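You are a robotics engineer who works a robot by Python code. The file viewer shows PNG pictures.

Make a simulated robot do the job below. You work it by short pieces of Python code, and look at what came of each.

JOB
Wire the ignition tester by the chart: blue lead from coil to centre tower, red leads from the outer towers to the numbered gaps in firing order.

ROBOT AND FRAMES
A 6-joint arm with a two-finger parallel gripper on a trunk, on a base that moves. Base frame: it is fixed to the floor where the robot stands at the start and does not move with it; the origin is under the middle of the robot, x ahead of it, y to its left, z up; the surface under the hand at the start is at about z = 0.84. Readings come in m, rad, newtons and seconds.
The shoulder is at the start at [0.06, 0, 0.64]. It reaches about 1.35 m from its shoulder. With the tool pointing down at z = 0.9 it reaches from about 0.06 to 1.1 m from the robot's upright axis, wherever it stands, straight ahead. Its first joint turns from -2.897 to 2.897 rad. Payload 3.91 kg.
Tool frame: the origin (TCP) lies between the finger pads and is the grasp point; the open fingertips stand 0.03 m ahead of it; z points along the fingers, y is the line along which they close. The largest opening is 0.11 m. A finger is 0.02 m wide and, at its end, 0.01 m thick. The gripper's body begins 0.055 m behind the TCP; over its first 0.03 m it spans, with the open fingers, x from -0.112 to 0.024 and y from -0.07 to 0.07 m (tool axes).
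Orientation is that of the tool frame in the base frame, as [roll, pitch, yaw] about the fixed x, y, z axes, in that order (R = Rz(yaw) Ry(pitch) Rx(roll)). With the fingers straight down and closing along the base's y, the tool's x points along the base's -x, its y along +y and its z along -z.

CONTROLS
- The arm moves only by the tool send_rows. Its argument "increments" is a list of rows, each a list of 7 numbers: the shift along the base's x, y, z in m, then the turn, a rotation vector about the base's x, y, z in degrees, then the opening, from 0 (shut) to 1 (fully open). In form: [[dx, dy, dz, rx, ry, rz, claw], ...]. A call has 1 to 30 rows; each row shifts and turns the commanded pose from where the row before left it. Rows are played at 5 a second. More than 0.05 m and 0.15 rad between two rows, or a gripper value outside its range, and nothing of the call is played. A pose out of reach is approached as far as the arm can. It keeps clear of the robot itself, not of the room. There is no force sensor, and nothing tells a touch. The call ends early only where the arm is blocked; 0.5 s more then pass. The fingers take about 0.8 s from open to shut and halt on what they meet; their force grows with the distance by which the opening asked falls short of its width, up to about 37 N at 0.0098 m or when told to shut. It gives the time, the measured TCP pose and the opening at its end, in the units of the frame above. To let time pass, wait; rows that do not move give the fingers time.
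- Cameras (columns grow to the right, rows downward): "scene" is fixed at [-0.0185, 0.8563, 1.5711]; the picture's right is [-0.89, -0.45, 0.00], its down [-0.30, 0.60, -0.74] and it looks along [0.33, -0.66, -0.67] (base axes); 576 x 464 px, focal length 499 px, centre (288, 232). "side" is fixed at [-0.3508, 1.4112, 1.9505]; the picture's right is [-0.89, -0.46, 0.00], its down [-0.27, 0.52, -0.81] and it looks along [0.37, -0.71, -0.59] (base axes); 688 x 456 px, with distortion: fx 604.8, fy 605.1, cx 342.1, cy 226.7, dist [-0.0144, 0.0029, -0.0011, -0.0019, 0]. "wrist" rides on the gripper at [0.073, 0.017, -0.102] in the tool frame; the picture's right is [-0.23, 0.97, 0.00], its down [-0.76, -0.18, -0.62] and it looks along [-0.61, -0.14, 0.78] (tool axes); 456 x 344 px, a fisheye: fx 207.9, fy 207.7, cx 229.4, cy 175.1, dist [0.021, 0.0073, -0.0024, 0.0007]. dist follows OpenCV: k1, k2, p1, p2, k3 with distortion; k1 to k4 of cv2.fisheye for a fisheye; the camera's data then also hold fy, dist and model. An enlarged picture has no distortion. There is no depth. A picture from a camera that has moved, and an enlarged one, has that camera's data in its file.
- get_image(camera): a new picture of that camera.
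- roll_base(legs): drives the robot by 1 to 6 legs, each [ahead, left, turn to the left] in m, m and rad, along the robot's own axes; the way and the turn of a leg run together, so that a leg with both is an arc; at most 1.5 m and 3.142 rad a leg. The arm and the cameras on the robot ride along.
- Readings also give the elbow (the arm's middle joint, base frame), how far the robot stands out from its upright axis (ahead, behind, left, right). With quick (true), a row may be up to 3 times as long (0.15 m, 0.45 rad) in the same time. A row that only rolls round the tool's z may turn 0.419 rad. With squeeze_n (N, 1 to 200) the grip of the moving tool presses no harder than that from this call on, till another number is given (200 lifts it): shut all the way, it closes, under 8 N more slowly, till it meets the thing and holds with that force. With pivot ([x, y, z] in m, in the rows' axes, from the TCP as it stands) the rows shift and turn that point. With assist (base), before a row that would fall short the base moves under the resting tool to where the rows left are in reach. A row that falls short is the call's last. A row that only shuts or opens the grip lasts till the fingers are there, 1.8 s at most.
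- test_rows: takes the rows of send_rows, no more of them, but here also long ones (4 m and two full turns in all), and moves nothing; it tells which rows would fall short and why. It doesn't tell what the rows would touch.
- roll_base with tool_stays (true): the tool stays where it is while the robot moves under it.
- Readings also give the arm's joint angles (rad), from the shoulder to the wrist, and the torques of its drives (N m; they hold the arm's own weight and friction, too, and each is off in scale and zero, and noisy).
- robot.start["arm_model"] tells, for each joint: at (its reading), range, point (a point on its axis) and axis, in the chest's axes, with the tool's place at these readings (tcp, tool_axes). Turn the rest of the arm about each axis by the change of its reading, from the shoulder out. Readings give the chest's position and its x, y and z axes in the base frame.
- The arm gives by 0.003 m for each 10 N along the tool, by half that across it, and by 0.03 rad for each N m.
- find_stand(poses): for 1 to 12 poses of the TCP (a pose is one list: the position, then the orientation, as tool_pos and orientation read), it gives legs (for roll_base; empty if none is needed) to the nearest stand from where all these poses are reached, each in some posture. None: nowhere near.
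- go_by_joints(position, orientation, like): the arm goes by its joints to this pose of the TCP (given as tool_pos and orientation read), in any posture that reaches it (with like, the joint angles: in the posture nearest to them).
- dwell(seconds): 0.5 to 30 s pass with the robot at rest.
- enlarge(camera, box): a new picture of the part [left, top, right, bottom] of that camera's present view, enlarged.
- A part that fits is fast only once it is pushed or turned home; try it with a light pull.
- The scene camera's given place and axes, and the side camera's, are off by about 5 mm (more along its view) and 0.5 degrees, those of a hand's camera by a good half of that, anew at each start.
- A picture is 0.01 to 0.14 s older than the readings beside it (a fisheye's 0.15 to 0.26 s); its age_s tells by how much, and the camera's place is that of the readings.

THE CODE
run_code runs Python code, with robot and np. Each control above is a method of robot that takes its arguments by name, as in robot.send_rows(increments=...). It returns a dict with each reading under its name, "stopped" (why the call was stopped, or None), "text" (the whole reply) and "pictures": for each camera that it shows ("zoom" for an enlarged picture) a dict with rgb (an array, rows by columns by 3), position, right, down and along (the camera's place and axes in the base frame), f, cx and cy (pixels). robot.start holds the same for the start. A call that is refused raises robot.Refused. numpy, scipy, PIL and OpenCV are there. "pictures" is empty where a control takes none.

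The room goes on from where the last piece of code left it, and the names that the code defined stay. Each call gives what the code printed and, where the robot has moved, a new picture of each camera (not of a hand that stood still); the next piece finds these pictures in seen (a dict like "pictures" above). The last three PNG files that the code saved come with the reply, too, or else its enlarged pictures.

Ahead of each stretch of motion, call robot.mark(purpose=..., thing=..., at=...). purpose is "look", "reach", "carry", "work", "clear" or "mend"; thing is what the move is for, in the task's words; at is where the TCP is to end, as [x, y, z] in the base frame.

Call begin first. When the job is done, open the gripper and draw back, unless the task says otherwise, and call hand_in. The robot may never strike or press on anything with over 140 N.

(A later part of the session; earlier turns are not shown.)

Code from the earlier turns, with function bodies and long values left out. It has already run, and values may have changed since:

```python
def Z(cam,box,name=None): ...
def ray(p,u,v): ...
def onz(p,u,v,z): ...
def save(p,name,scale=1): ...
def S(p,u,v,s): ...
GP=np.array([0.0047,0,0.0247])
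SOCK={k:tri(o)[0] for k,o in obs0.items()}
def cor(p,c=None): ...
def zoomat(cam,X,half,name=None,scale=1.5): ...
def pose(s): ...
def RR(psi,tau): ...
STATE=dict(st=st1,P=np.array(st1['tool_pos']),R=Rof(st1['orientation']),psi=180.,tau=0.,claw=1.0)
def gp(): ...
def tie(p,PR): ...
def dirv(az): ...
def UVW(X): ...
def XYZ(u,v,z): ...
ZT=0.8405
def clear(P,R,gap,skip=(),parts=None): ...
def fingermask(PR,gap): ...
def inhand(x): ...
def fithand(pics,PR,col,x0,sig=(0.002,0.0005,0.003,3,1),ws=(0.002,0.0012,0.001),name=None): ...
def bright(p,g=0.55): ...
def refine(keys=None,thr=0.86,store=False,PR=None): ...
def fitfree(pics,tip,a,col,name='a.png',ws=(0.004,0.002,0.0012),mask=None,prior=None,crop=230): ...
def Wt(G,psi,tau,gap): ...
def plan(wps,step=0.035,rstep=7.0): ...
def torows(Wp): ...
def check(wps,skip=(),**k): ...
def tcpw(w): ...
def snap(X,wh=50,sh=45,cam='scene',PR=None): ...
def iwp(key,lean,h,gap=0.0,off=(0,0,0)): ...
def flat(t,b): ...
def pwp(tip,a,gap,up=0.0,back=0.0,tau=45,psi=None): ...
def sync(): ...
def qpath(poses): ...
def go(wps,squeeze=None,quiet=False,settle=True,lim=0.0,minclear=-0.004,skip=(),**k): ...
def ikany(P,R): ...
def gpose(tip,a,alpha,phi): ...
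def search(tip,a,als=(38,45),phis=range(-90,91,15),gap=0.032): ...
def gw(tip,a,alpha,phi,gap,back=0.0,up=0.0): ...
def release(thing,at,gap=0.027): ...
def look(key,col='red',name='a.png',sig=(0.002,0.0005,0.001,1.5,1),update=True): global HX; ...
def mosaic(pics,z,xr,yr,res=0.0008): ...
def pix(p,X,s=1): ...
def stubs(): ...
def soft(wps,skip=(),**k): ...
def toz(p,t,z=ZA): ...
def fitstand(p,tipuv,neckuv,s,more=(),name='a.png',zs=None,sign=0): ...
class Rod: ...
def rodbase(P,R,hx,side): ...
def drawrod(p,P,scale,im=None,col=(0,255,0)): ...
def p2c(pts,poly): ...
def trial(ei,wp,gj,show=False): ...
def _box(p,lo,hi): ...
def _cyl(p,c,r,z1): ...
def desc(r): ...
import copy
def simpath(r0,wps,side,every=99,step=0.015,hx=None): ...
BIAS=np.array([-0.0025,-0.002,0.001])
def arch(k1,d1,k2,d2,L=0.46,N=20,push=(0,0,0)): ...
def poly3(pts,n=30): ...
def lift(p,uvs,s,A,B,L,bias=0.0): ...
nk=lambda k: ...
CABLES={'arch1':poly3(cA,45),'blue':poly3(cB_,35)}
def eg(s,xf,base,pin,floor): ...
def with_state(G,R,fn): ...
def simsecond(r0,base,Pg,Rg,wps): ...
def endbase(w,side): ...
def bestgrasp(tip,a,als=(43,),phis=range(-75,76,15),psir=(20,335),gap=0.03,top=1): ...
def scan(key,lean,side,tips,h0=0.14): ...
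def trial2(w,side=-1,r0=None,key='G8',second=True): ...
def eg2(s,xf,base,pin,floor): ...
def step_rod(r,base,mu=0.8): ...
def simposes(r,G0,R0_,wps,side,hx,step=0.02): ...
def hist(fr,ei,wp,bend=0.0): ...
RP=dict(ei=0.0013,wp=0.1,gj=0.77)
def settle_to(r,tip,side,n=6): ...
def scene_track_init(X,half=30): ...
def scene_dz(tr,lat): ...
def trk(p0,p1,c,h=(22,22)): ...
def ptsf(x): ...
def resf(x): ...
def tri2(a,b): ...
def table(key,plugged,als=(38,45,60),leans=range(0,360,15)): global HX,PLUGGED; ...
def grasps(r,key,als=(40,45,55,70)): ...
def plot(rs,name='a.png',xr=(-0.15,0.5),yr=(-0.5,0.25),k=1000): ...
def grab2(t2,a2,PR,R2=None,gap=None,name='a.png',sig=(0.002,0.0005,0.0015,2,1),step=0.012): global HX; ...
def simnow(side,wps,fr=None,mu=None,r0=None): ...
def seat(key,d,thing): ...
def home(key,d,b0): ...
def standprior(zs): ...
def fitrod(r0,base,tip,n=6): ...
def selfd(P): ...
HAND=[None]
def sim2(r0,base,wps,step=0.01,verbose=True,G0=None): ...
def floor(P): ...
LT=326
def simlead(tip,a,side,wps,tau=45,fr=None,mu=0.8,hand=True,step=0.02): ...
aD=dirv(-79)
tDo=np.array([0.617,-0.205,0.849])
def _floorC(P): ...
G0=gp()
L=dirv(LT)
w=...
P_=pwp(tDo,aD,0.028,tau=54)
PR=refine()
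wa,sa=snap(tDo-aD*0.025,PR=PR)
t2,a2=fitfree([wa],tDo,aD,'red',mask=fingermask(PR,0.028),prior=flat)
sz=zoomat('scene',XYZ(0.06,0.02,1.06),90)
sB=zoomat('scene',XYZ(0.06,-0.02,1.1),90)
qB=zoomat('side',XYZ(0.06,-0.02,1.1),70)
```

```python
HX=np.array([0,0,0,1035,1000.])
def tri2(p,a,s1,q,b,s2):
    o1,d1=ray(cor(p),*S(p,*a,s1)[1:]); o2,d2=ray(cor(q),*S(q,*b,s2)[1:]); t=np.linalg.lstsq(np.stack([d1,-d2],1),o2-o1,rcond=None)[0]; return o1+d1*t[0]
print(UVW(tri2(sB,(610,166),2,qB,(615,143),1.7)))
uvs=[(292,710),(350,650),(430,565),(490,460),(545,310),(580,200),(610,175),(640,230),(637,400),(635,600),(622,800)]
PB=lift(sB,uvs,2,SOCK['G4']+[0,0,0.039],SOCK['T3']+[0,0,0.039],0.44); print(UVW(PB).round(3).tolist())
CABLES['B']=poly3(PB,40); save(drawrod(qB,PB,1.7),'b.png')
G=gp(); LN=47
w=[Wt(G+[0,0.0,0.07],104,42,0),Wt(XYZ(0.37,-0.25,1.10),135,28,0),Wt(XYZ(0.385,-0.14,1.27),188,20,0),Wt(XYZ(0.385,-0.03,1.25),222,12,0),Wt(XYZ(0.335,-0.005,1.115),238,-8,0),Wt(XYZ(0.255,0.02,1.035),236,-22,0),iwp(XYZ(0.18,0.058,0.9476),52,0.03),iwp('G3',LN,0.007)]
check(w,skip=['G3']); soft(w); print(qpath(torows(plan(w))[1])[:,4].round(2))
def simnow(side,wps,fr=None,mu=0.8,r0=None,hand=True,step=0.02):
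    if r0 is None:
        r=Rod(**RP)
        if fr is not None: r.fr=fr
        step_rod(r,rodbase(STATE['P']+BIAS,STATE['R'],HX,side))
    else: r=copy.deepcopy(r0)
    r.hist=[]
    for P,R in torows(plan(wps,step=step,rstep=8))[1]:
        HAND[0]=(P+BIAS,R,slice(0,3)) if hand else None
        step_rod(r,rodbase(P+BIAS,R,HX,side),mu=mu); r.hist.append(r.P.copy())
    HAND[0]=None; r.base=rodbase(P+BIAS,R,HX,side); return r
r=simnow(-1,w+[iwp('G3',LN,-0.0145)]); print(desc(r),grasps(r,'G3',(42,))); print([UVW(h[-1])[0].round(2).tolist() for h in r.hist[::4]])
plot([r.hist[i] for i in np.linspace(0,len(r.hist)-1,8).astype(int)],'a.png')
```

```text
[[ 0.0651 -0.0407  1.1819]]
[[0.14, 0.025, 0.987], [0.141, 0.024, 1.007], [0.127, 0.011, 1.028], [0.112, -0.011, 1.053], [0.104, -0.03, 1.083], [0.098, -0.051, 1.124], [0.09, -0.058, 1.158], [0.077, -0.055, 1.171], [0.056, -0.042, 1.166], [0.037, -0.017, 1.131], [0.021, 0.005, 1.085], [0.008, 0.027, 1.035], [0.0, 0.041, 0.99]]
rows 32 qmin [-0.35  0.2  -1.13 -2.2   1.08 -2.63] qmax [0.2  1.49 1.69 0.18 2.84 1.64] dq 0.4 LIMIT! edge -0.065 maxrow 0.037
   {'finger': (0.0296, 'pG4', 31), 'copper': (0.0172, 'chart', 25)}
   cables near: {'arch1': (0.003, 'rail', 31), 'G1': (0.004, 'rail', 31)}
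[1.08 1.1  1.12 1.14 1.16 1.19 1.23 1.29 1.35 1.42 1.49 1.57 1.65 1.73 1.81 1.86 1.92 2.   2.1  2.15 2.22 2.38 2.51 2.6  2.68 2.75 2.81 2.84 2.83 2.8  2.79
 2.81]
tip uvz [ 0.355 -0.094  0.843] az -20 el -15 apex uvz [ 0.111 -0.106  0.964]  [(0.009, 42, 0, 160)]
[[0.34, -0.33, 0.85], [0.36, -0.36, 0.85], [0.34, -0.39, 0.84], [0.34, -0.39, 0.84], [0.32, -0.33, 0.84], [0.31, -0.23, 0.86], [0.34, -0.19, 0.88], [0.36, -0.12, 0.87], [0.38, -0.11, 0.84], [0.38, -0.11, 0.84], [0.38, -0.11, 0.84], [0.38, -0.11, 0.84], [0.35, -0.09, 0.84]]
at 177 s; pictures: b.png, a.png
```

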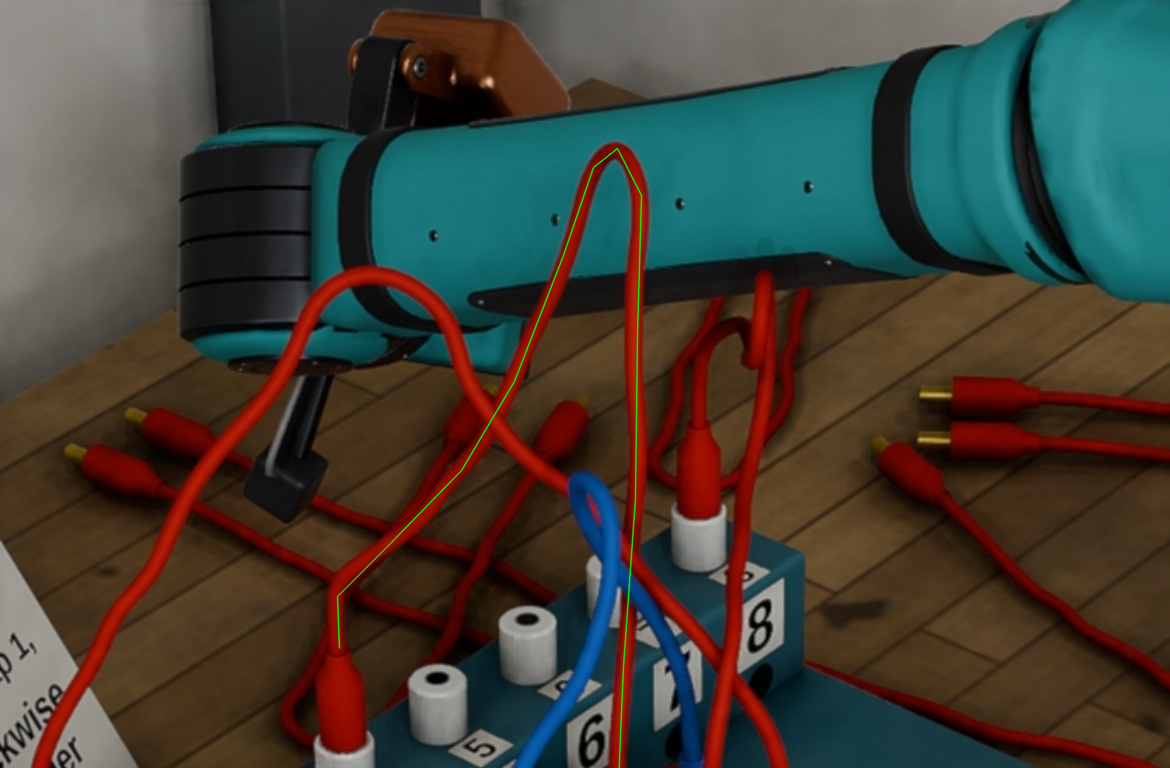

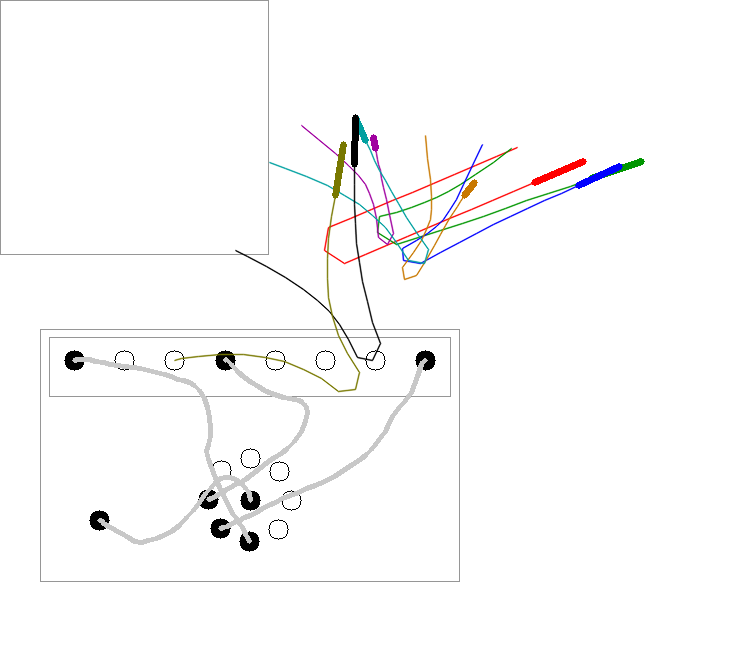

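```python
w=[Wt(G+[0,0.0,0.07],104,44,0),Wt(XYZ(0.36,-0.26,1.10),135,36,0),Wt(XYZ(0.365,-0.16,1.275),184,34,0),Wt(XYZ(0.375,-0.05,1.255),214,28,0),Wt(XYZ(0.33,-0.015,1.125),236,4,0),Wt(XYZ(0.25,0.02,1.035),236,-18,0),iwp(XYZ(0.18,0.058,0.9476),53,0.028),iwp('G3',LN+1,0.007)]
check(w,skip=['G3']); soft(w); Q=qpath(torows(plan(w))[1]); print(Q[:,4].round(2),Q[:,2].min())
r=simnow(-1,w+[iwp('G3',LN+1,-0.0145)]); print(desc(r),grasps(r,'G3',(42,))); print([UVW(h[-1])[0].round(2).tolist() for h in r.hist[::4]])
```

```text
rows 32 qmin [-0.35  0.14  0.73 -0.92  1.08 -0.95] qmax [0.21 0.39 1.69 0.31 1.98 1.65] dq 0.17 ok edge 0.111 maxrow 0.036
   {'finger': (0.0298, 'pG4', 31), 'copper': (0.028, 'pG1', 31)}
   cables near: {'arch1': (0.003, 'rail', 31), 'G1': (0.004, 'rail', 31)}
[1.08 1.1  1.1  1.09 1.08 1.08 1.09 1.11 1.15 1.19 1.24 1.3  1.35 1.4  1.42 1.46 1.51 1.57 1.63 1.69 1.72 1.74 1.76 1.77 1.77 1.77 1.78 1.82 1.88 1.96 1.98
 1.97] 0.7319329065624783
tip uvz [ 0.355 -0.123  0.843] az -28 el -16 apex uvz [ 0.108 -0.102  0.959]  [(0.014, 42, 0, 152)]
[[0.34, -0.33, 0.85], [0.36, -0.36, 0.85], [0.34, -0.39, 0.84], [0.34, -0.39, 0.84], [0.32, -0.35, 0.84], [0.3, -0.25, 0.85], [0.32, -0.2, 0.87], [0.35, -0.14, 0.86], [0.36, -0.13, 0.84], [0.36, -0.13, 0.84], [0.36, -0.13, 0.84], [0.36, -0.13, 0.84], [0.35, -0.12, 0.84]]
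at 177 s; pictures: none, as the robot has not moved
```

```python
robot.mark(purpose='carry',thing='red lead',at=tcpw(w[-1]))
w[3]=Wt(XYZ(0.372,-0.045,1.27),214,28,0)
go(w[:4])
sz=zoomat('scene',XYZ(0.3,-0.12,0.95),80); save(sz,'b.png',1.6)
PR=pose(STATE['st']); wa=tie(Z('wrist',[185,95,275,185]),PR)
x,e=fithand([wa],PR,'red',HX,sig=(0.002,0.0005,0.0015,2,1),name='a.png'); print((x[:3]*1000).round(2),(x[3:]-1000).round(1),e)
```

```text
t 182.1 gp [0.6683 0.0639 1.2724] err mm [-0.4 -3.1  2.4] rot [ 0.    0.05 -0.2 ] gap 0.0154 tq [-1.39, -32.8, 2.6, -22.31, 0.4, -0.47, 0.05]
[-0.46 -0.38  2.64] [35.7  0.1] 0.05924448668778134
at 183 s; pictures: scene, wrist, side, b.png, a.png
```

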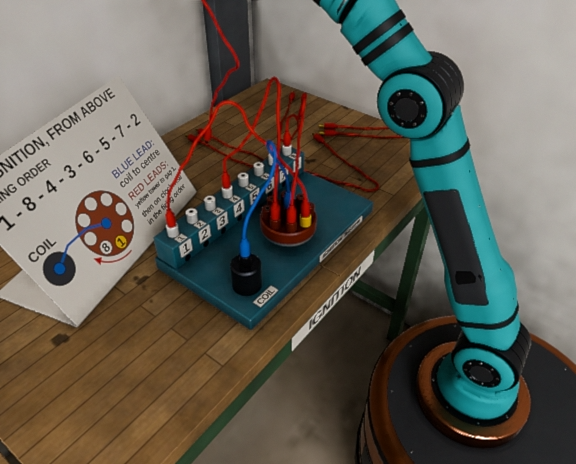

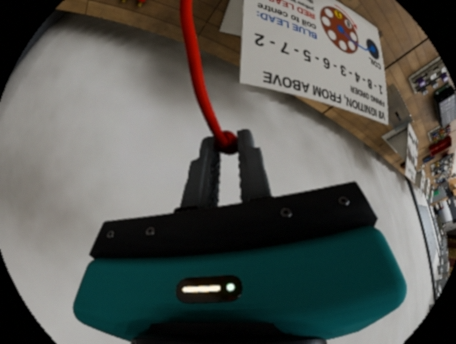

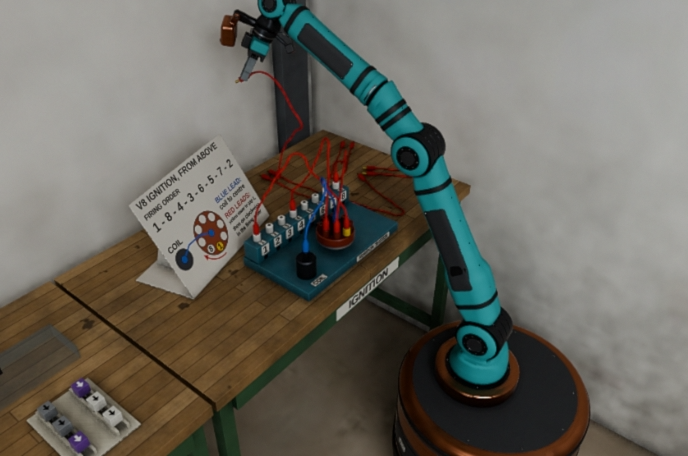

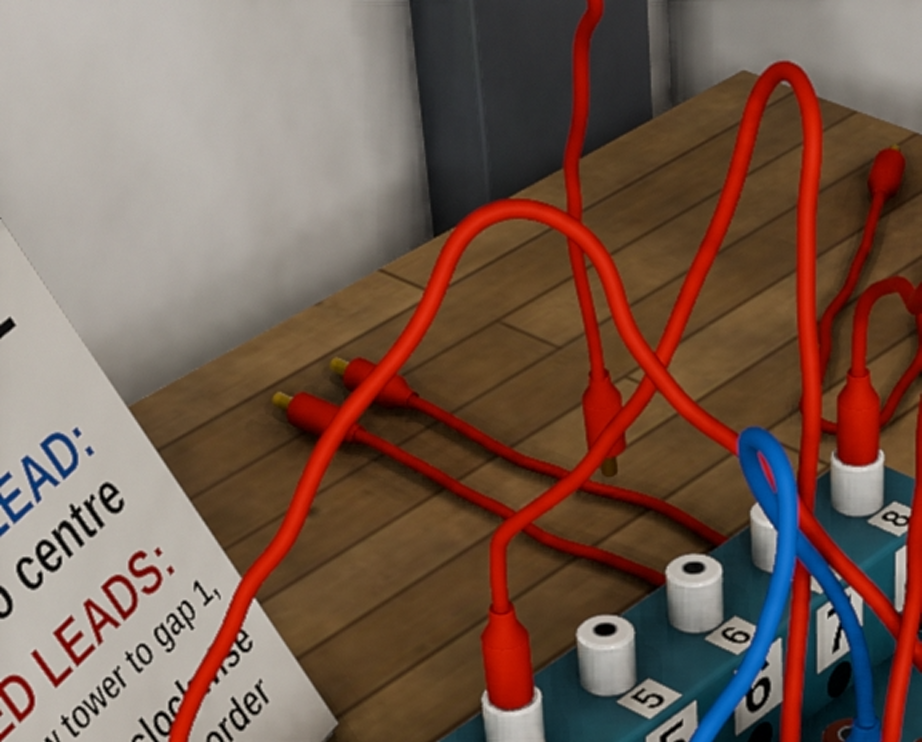

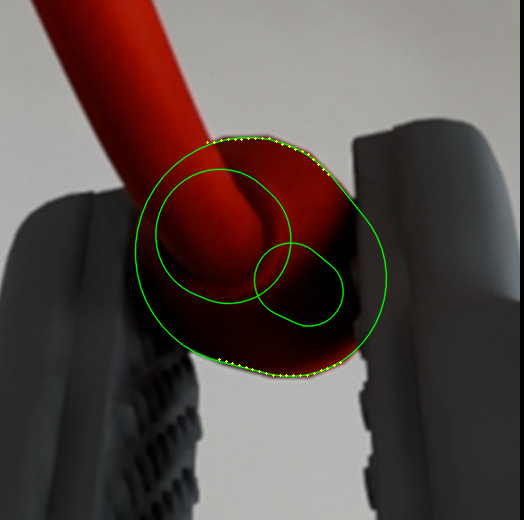

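```python
t,a=inhand(HX); T,A=PR[0]+PR[1]@t,PR[1]@a
qh=zoomat('side',T-A*0.03,40); 
x,e=fithand([wa,qh],PR,'red',HX,sig=(0.002,0.0005,0.002,3,1),name='a.png'); print((x[:3]*1000).round(2),(x[3:]-1000).round(1),e)
X0=onz(*S(cor(sz),608,474,1.6),ZT); print('if on table',X0,UVW(X0))
s1=zoomat('scene',X0+[0,0,.02],36); q1=zoomat('side',X0+[0,0,.02],36); save(s1,'b.png',1.4); save(q1,'c.png',1.4)
```

```text
[-0.79  0.02 -0.68] [34.9  1.3] 0.13648883473306134
if on table [ 0.5858 -0.0989  0.8405] [[ 0.3219 -0.2236  0.8405]]
at 187 s; pictures: a.png, b.png, c.png
```

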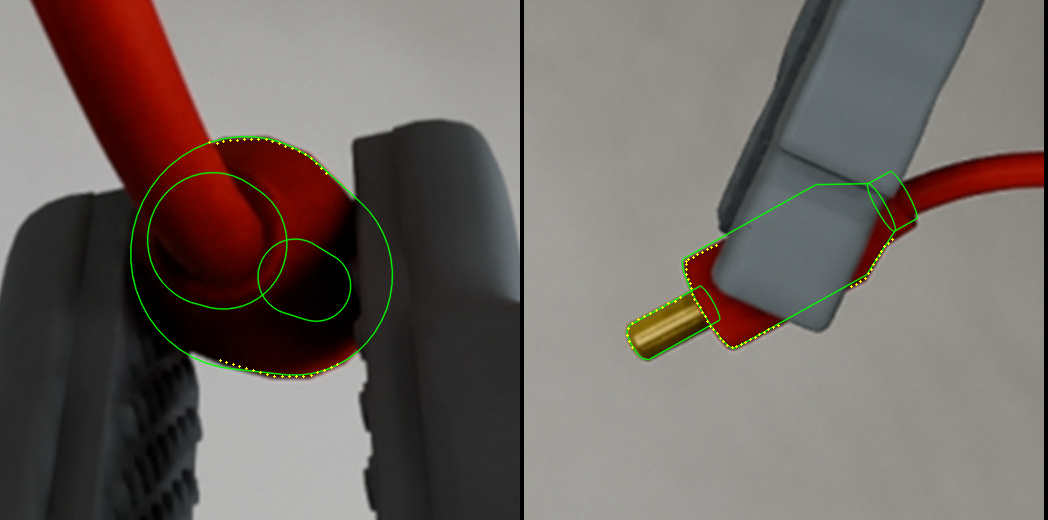

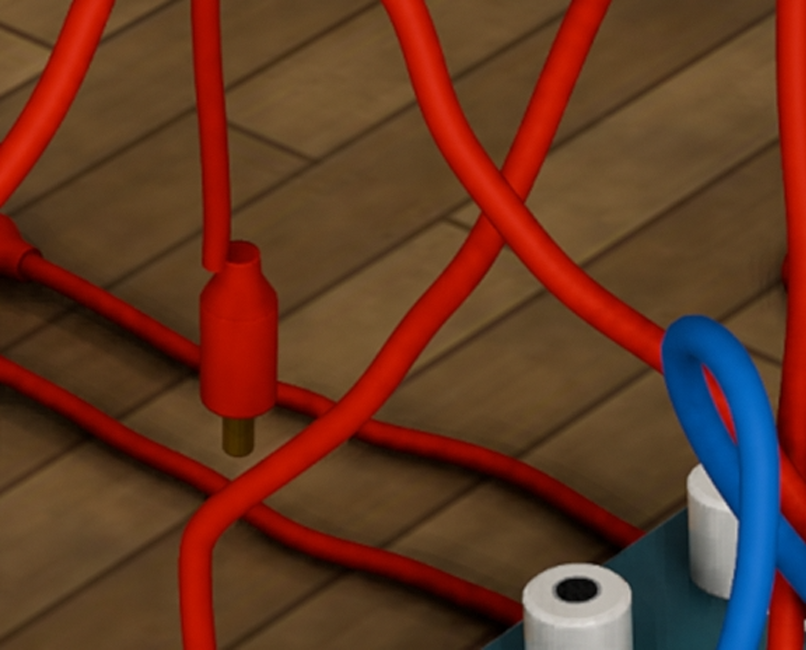

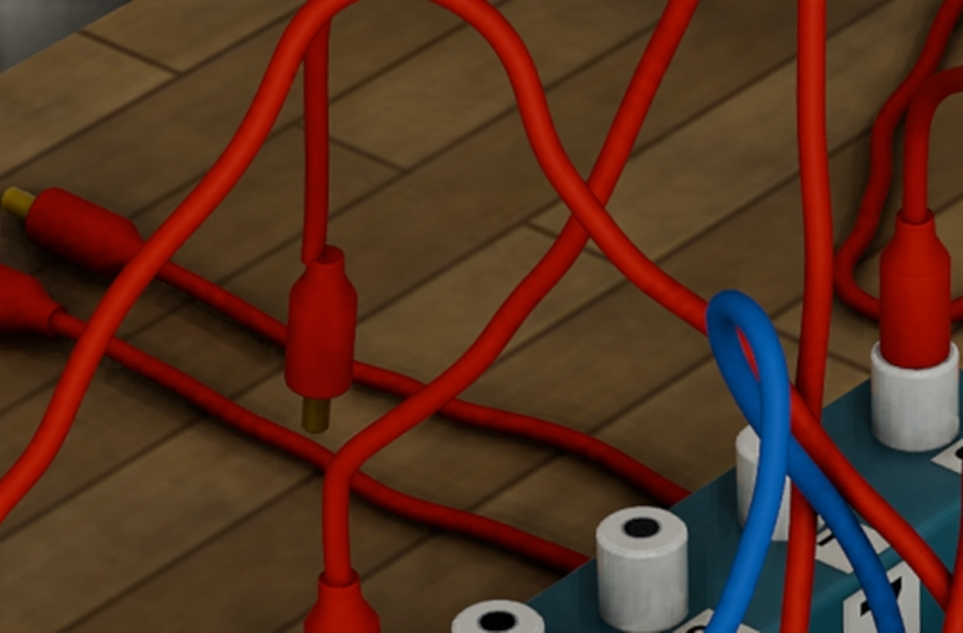

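```python
HX=np.array([-0.0006,0,-0.0003,1035,1000.3])
def pinpos(p,box):
    im=p['rgb'].astype(int); r_,g_,b_=im[...,0],im[...,1],im[...,2]
    return im
res_=[]
for k in range(3):
    s1=zoomat('scene',X0+[0,0.02,.03],36); 
    r1=fitfree([s1],onz(*S(cor(s1),0,0,1),0.9)*0+np.array([0.6,-0.02,0.89]),np.array([0,0,-1.]),'red',name=None) if False else None
    res_.append(s1['rgb'])
q1=zoomat('side',X0+[0,0.02,.03],36)
save(np.hstack(res_),'a.png',0.9); save(q1,'b.png',1.0)
```

```text
at 188 s; pictures: a.png, b.png
```

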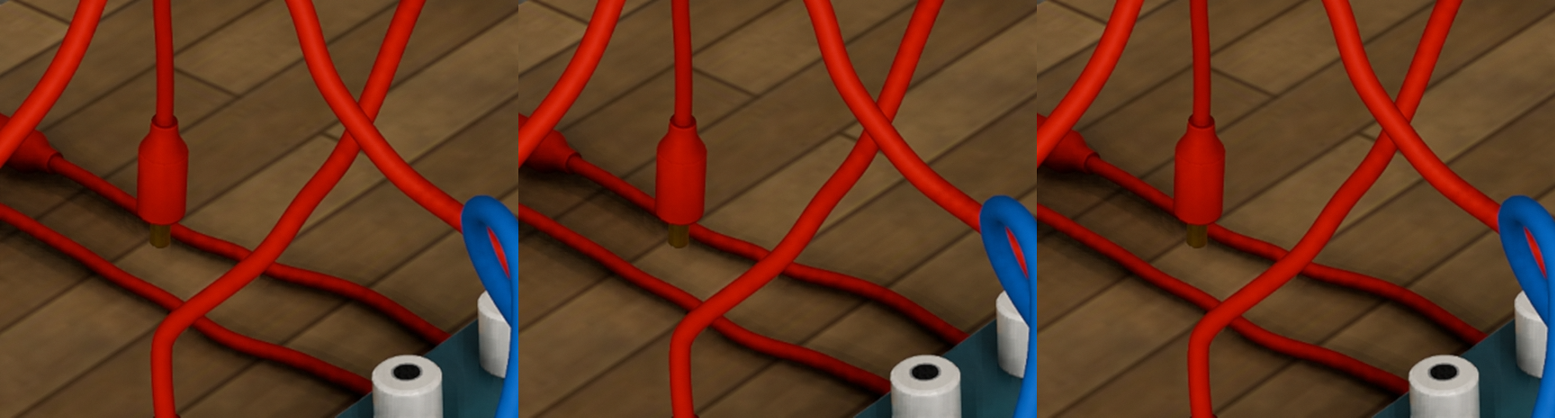

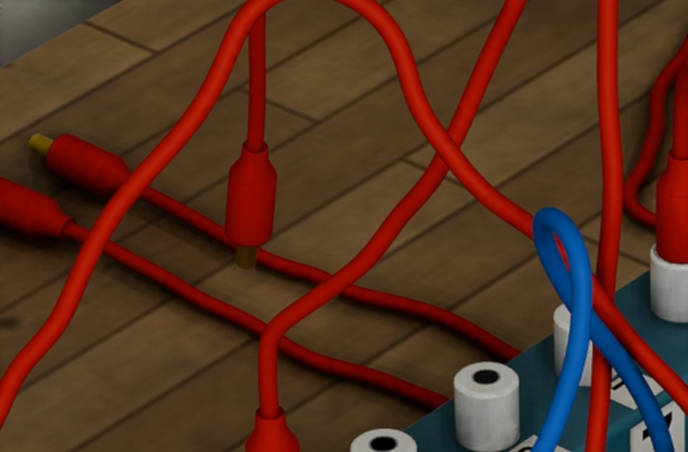

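```python
Xh=tri2(s1,(177.5,274),1,q1,(246,268),1); print(Xh,UVW(Xh))
print('sim hang',r.hist[int(len(r.hist)*0.56)][-1])
```

```text
[ 0.5958 -0.0259  0.8825] [[ 0.318  -0.15    0.8825]]
sim hang [ 0.6252 -0.0186  0.8583]
at 188 s; pictures: none, as the robot has not moved
```

```python
w2=[Wt(XYZ(0.375,-0.005,1.235),222,22,0),Wt(XYZ(0.33,0.012,1.125),236,2,0),Wt(XYZ(0.25,0.03,1.038),236,-18,0),iwp(XYZ(0.18,0.06,0.9476),53,0.028),iwp('G3',LN+1,0.007)]
check(w2,skip=['G3']); soft(w2); Q=qpath(torows(plan(w2))[1]); print(Q[:,4].round(2),Q[:,2].min())
```

```text
rows 13 qmin [-0.35  0.25  0.64 -0.36  1.73 -0.91] qmax [ 0.05  0.45  1.46  0.29  1.98 -0.53] dq 0.1 ok edge 0.094 maxrow 0.035
   {'finger': (0.0291, 'pG4', 12), 'copper': (0.0279, 'pG1', 12)}
   cables near: {'arch1': (0.003, 'rail', 12), 'G1': (0.004, 'rail', 12)}
[1.73 1.78 1.8  1.8  1.8  1.8  1.79 1.8  1.83 1.89 1.96 1.98 1.97] 0.6442385884353118
at 188 s; pictures: none, as the robot has not moved
```

```python
go(w2,skip=['G3'],step=0.03)
PR,d=look('G3')
big=tie(Z('wrist',[40,20,240,200]),PR); save(bright(big,0.7),'c.png',2)
```

```text
t 193.0 gp [0.4651 0.2254 0.9891] err mm [-0.4 -4.6  2.4] rot [-0.01 -0.09 -0.13] gap 0.0154 tq [-1.75, -28.93, 1.96, -26.56, -0.41, 1.46, -0.03]
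holes ['T4', 'T5'] res 0.11 vs reading [-1.4  2.  -0.2] vs cmd [-1.9 -2.7  2.2] sd [0.4  0.31 0.69]
in hand [-0.78 -0.03 -0.27] [35.7 -0.2] e 0.06
tip-hole mm [ 1.24 -0.4   8.15] axis [ 0.011  0.008 -1.   ]
at 193 s; pictures: scene, wrist, side, a.png, c.png
```

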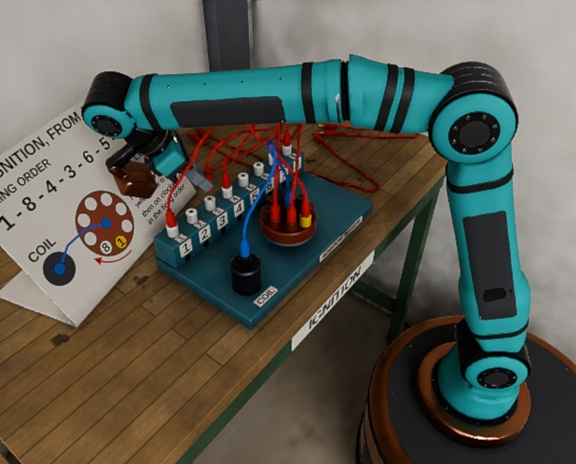

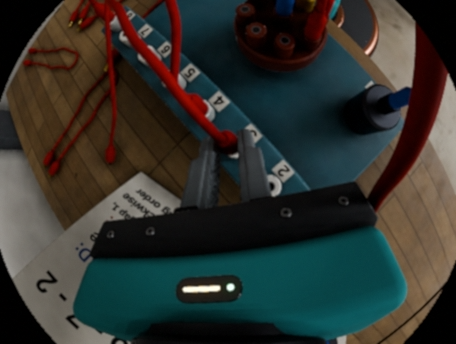

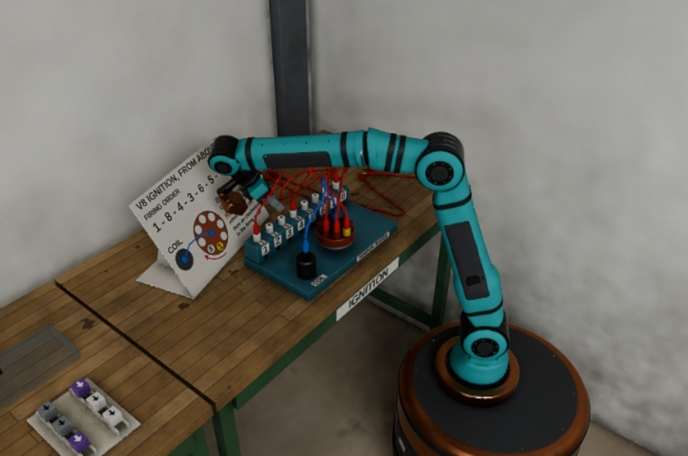

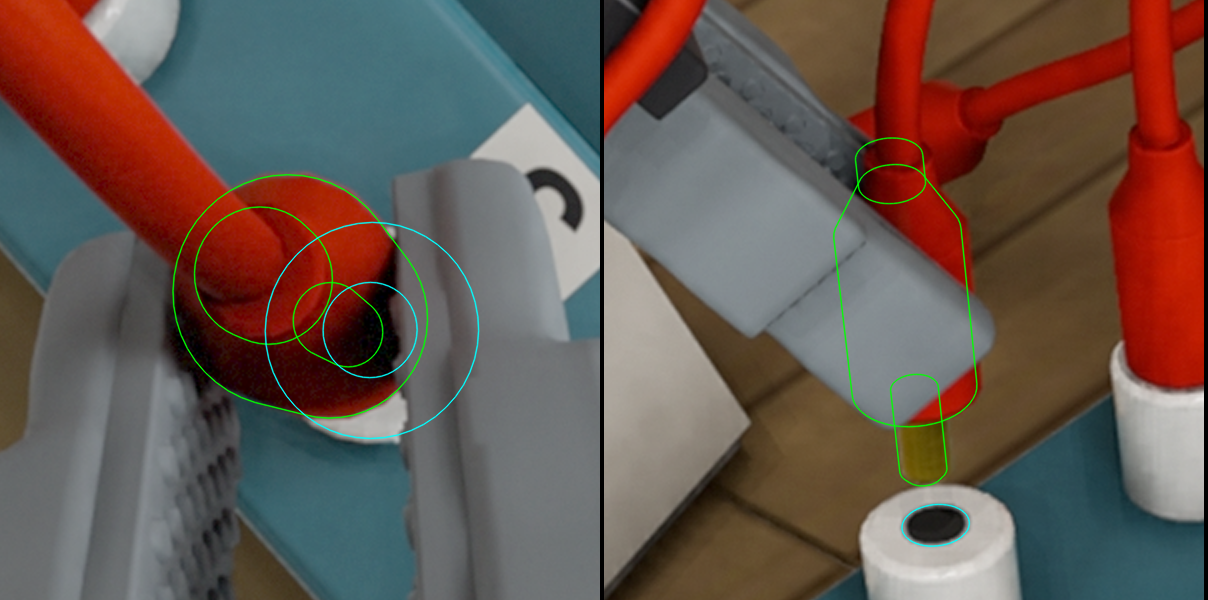

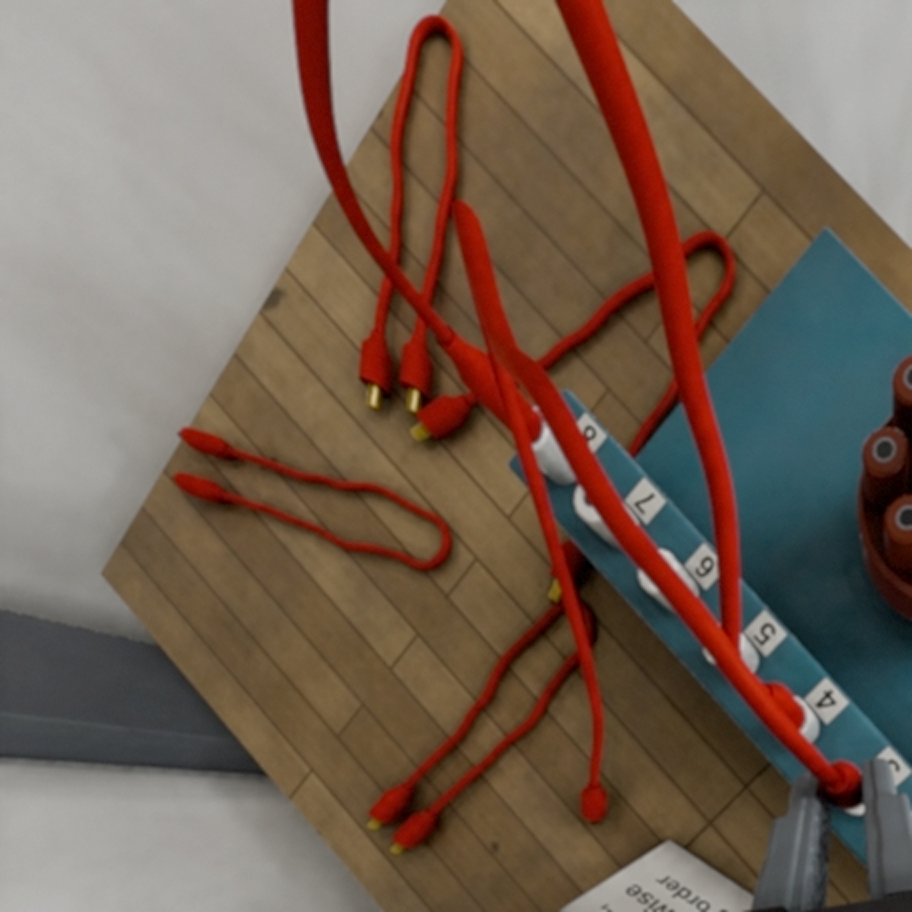

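```python
d=seat('G3',d+np.array([0.00012,0.00006,0]),'red lead')
PR=refine(); z1=zoomat('scene',SOCK['G3']+[0,0,0.01],30); wz=tie(Z('wrist',[75,110,155,190]),PR)
save(bright(z1,.8),'a.png',1.3); save(bright(wz,.8),'b.png',1.5)
```

```text
holes ['T4', 'T5'] res 0.11 vs reading [-1.5  2.  -0.2] vs cmd [-1.9 -2.7  2.2] sd [0.4  0.31 0.69]
t 194.2 gp [0.4624 0.2272 0.9757] err mm [-1.8 -3.2  3.1] rot [-0.07 -0.23 -0.15] gap 0.0154 tq [-2.91, -26.29, 2.42, -22.63, 0.16, 1.24, 0.07]
holes ['G7', 'T4', 'T5'] res 0.08 vs reading [-0.4  0.3  0.4] vs cmd [-2.2 -2.9  3.5] sd [0.24 0.12 0.4 ]
tip-hole mm [-0.36 -0.33 -4.68] axis [ 0.013  0.006 -1.   ]
t 195.5 gp [0.4632 0.2268 0.965 ] err mm [-1.  -3.6  6.4] rot [-0.37  0.11 -0.06] gap 0.0154 tq [-2.97, -21.06, 1.99, -16.43, 1.26, -0.44, -0.07]
holes ['T4', 'T5'] res 0.18 vs reading [-0.9  0.8  0.6] vs cmd [-1.9 -2.7  6.9] sd [0.42 0.34 0.67]
tip-hole mm [ -0.25  -0.38 -15.26] axis [ 0.007  0.    -1.   ]
holes ['T4', 'T5'] res 0.18 vs reading [-0.9  0.8  0.6] vs cmd [-1.9 -2.7  6.9] sd [0.42 0.34 0.67]
t 196.4 gp [0.4632 0.2267 0.965 ] err mm [-1.  -3.7 -1.3] rot [-0.11 -0.19 -0.15] gap 0.0154 tq [-3.16, -30.75, 1.94, -27.24, -0.47, 2.56, 0.12]
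holes ['G6'] res 0.11 vs reading [-1.1  0.1  0. ] vs cmd [-2.1 -3.6 -1.3] sd [0.41 0.74 0.79]
tip-hole mm [ -0.27  -1.09 -15.74] axis [ 0.013  0.005 -1.   ]
HOLDS G3
holes ['G6'] res 0.11 vs reading [-1.1  0.1  0. ] vs cmd [-2.1 -3.6 -1.3] sd [0.41 0.74 0.79]
at 196 s; pictures: scene, wrist, side, a.png, b.png
```

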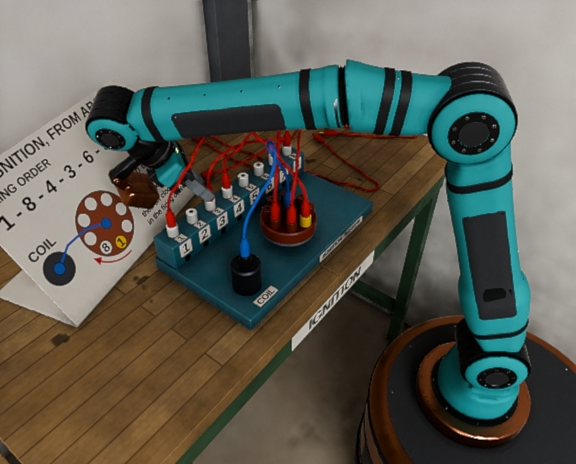

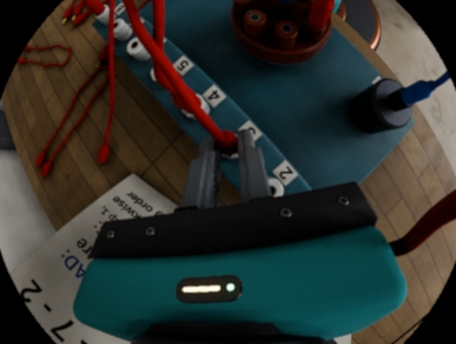

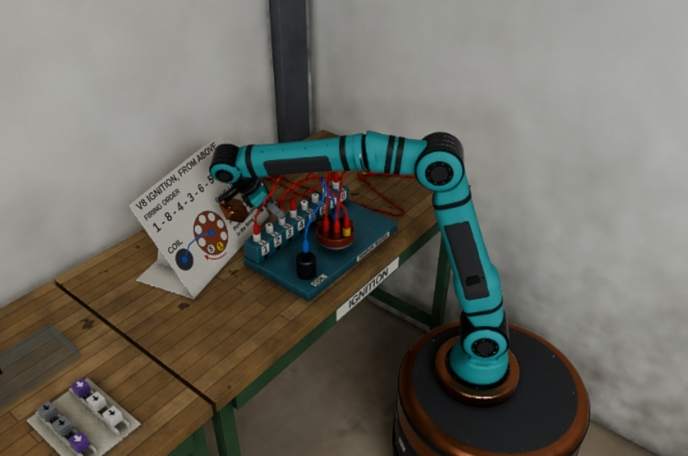

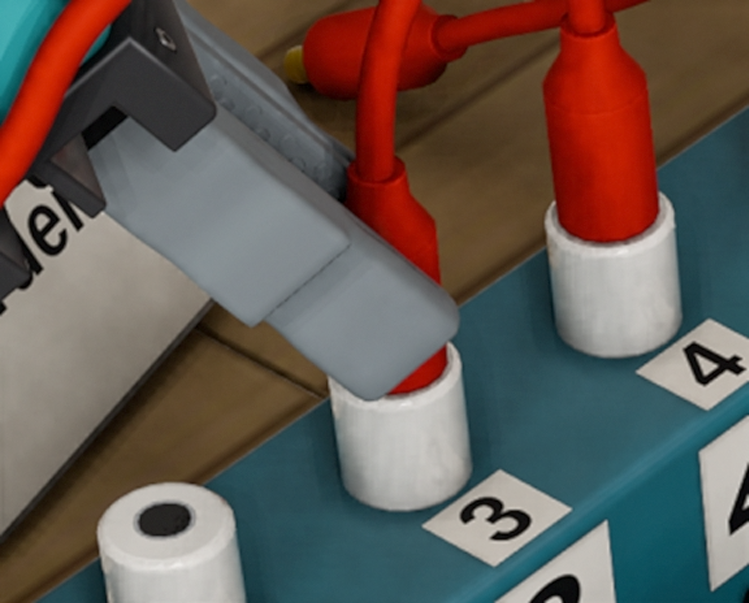

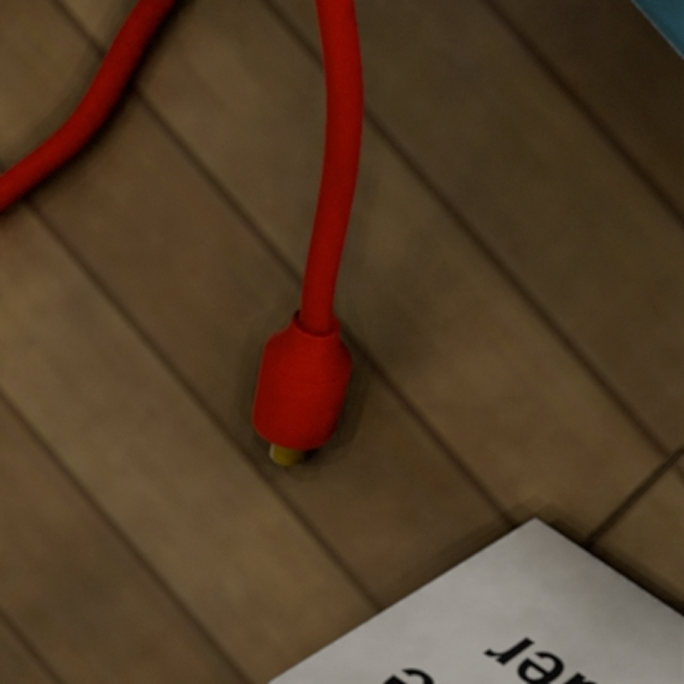

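```python
sF=zoomat('scene',XYZ(0.32,-0.08,0.86),30)
t0=onz(*S(cor(wz),285,460,1.5),ZT+0.003); n0=onz(*S(cor(wz),317,320,1.5),ZT+0.028); a0=(t0-n0)/np.linalg.norm(t0-n0)
tF,aF=fitfree([wz,sF],t0,a0,'red',prior=standprior(ZT))
def gscan(t,a,als,phis,gap=0.026):
    for al in als:
        o=[]
        for phi in phis:
            P,R,h=gpose(t,a,al,phi); cs=clear(P,R,gap); o.append('%d: %s'%(phi,' '.join('%s-%s %.0f'%(a_,k,d_*1000) for d_,a_,k in cs[:2])))
        print(al,' | '.join(o))
gscan(tF,aF,(38,42,46),(15,0,-15))
baseD=endbase((gp(),STATE['R'],0),-1); rD=fitrod(r,baseD,tF+[0,0,0.001]); print(desc(rD))
wf=tie(robot.get_image(camera='wrist')['pictures']['wrist'],PR); save(drawrod(wf,rD.P,2),'b.png')
sz=zoomat('scene',XYZ(0.2,-0.06,0.96),72); save(drawrod(sz,rD.P,2),'c.png')
```

```text
tip [0.6143 0.0529 0.8421] uvz [ 0.3213 -0.0692  0.8421] az -11.5 el -30.8 e 0.13
38 15: cam-G5 4 finger-table 7 | 0: finger-table 12 cam-G6 13 | -15: finger-table 7 cam-G6 11
42 15: finger-table 7 cam-G5 14 | 0: finger-table 12 cam-G6 24 | -15: finger-table 7 cam-G6 22
46 15: finger-table 7 copper-chart 16 | 0: finger-table 12 rail-chart 22 | -15: finger-table 7 cam-G6 33
tip uvz [ 0.322 -0.069  0.843] az -15 el -22 apex uvz [ 0.094 -0.107  0.989]
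at 196 s; pictures: a.png, b.png, c.png
```

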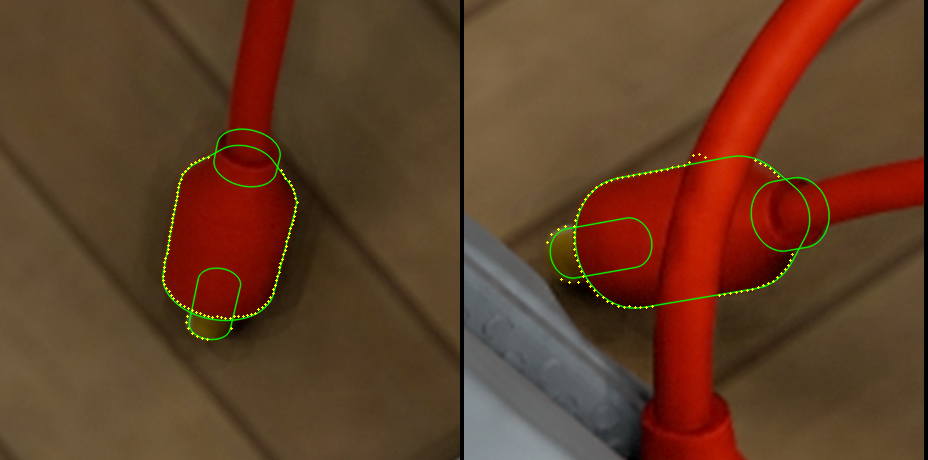

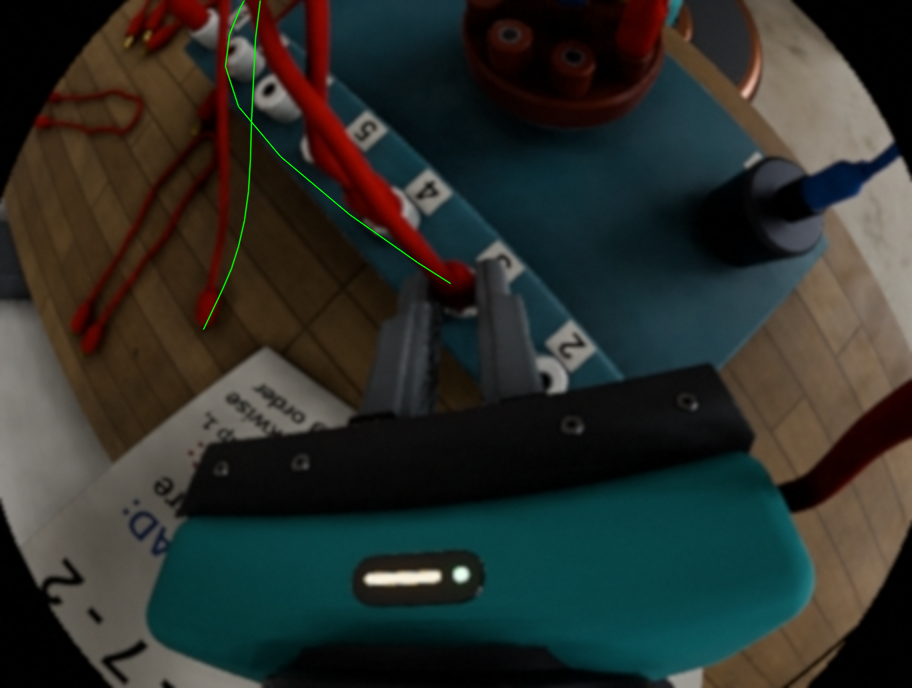

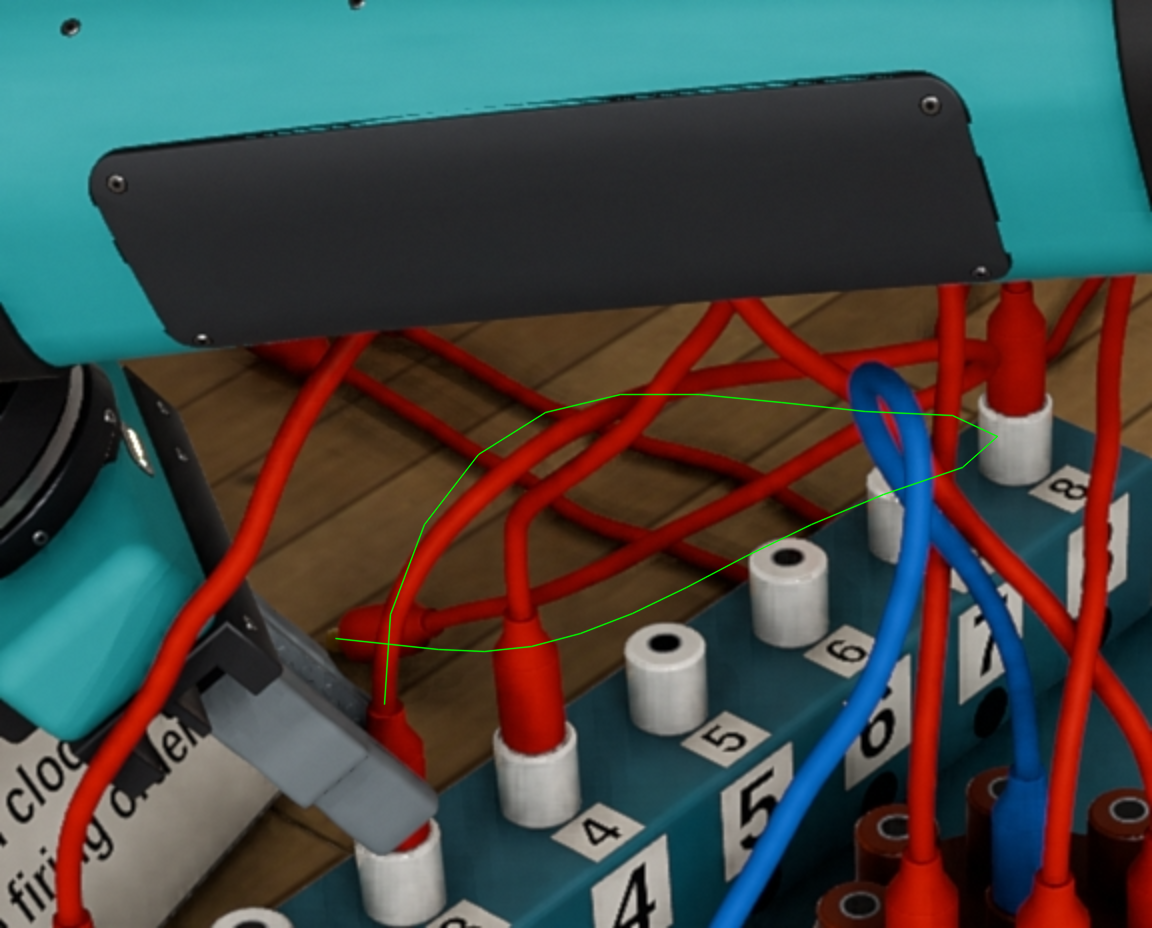

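```python
CABLES['D']=poly3(np.array([XYZ(*p) for p in [(0.14,0.075,0.99),(0.14,0.065,1.03),(0.138,0.02,1.055),(0.125,-0.03,1.05),(0.10,-0.09,1.035),(0.09,-0.12,1.015),(0.12,-0.10,0.99),(0.18,-0.08,0.95),(0.23,-0.07,0.91)]]),30)
save(drawrod(sz,CABLES['D'],2),'c.png')
G0=gp(); L=dirv(48); AL,PH_=43,0
w=[Wt(G0+L*0.02+[0,0,0.008],228,-33,0.027),Wt(XYZ(0.21,0.055,1.005),218,-12,0.027),Wt(XYZ(0.285,-0.045,0.975),186,12,0.027),gw(tF,aF,AL,PH_,0.027,back=0.03)]
check(w); soft(w,skip=['G3'])
```

```text
rows 13 qmin [-0.35  0.15  1.39 -0.26  1.01 -0.51] qmax [0.01 0.27 1.68 0.02 1.92 0.21] dq 0.11 ok edge 0.158 maxrow 0.034
   {'finger': (0.0096, 'pG3', 0), 'copper': (0.0303, 'chart', 0), 'rail': (0.0265, 'chart', 12), 'body': (0.0397, 'chart', 12)}
   cables near: {'arch1': (0.004, 'rail', 0), 'D': (0.019, 'finger', 1), 'G1': (0.004, 'rail', 0)}
at 196 s; pictures: c.png
```

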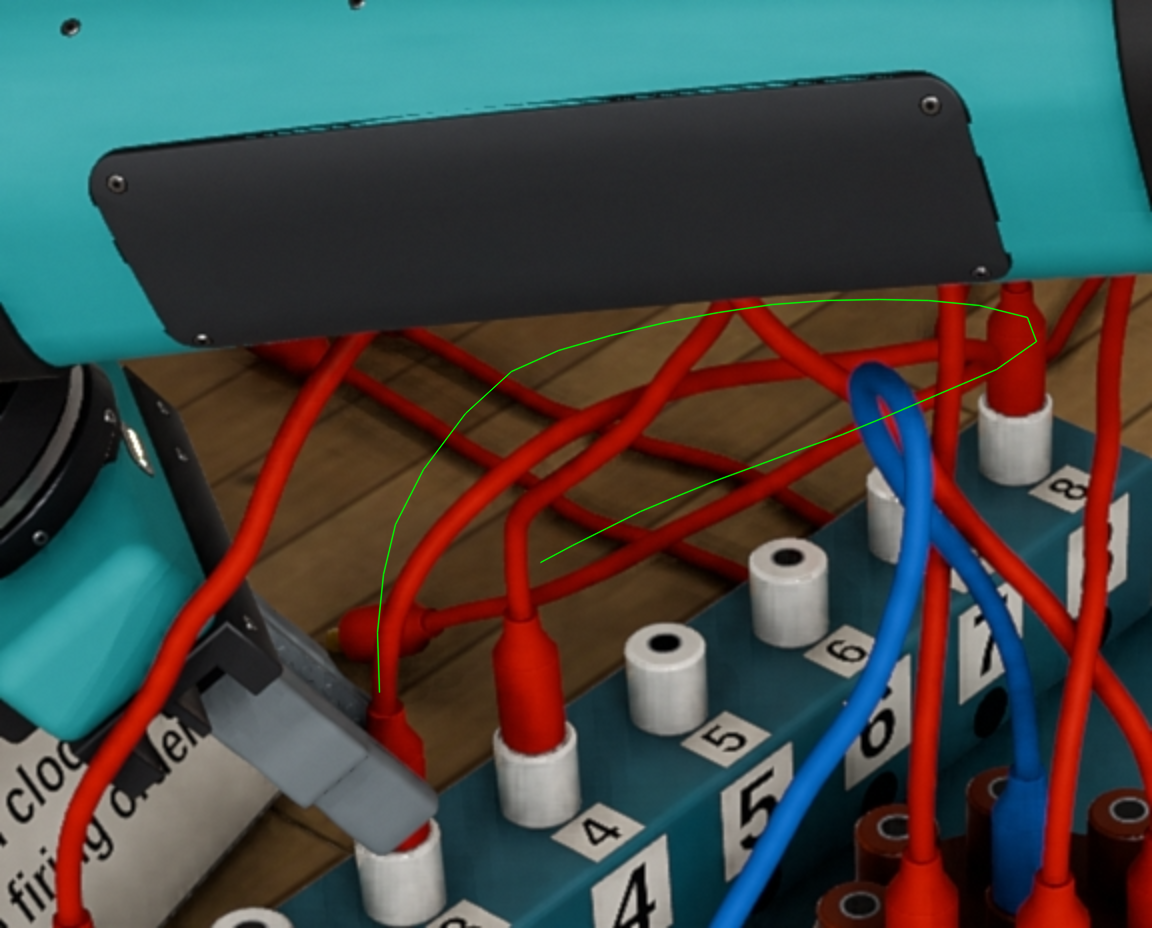

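```python
release('red lead',tcpw(w[0]),0.027)
w[0]=Wt(gp()+L*0.02+[0,0,0.008],228,-33,0.027)
robot.mark(purpose='reach',thing='red lead',at=tcpw(gw(tF,aF,AL,PH_,0.026)))
go(w)
PR=refine(); wa,sa=snap(tF-aF*0.025,PR=PR)
t2,a2=fitfree([wa,sa],tF,aF,'red',mask=fingermask(PR,0.027),prior=standprior(ZT))
```

```text
t 201.5 gp [0.601  0.054  0.8863] err mm [-2.6 -3.6  2.3] rot [ 0.09 -0.   -0.21] gap 0.0276 tq [-0.99, -24.66, 2.24, -27.7, -0.01, -0.06, -0.01]
holes [] res 0.00 vs reading [0. 0. 0.] vs cmd [-2.6 -3.6  2.3] sd [1.06 1.1  1.06]
tip [0.6141 0.0544 0.8431] uvz [ 0.3209 -0.0677  0.8431] az -11.4 el -30.6 e 0.18
at 202 s; pictures: scene, wrist, side, a.png
```

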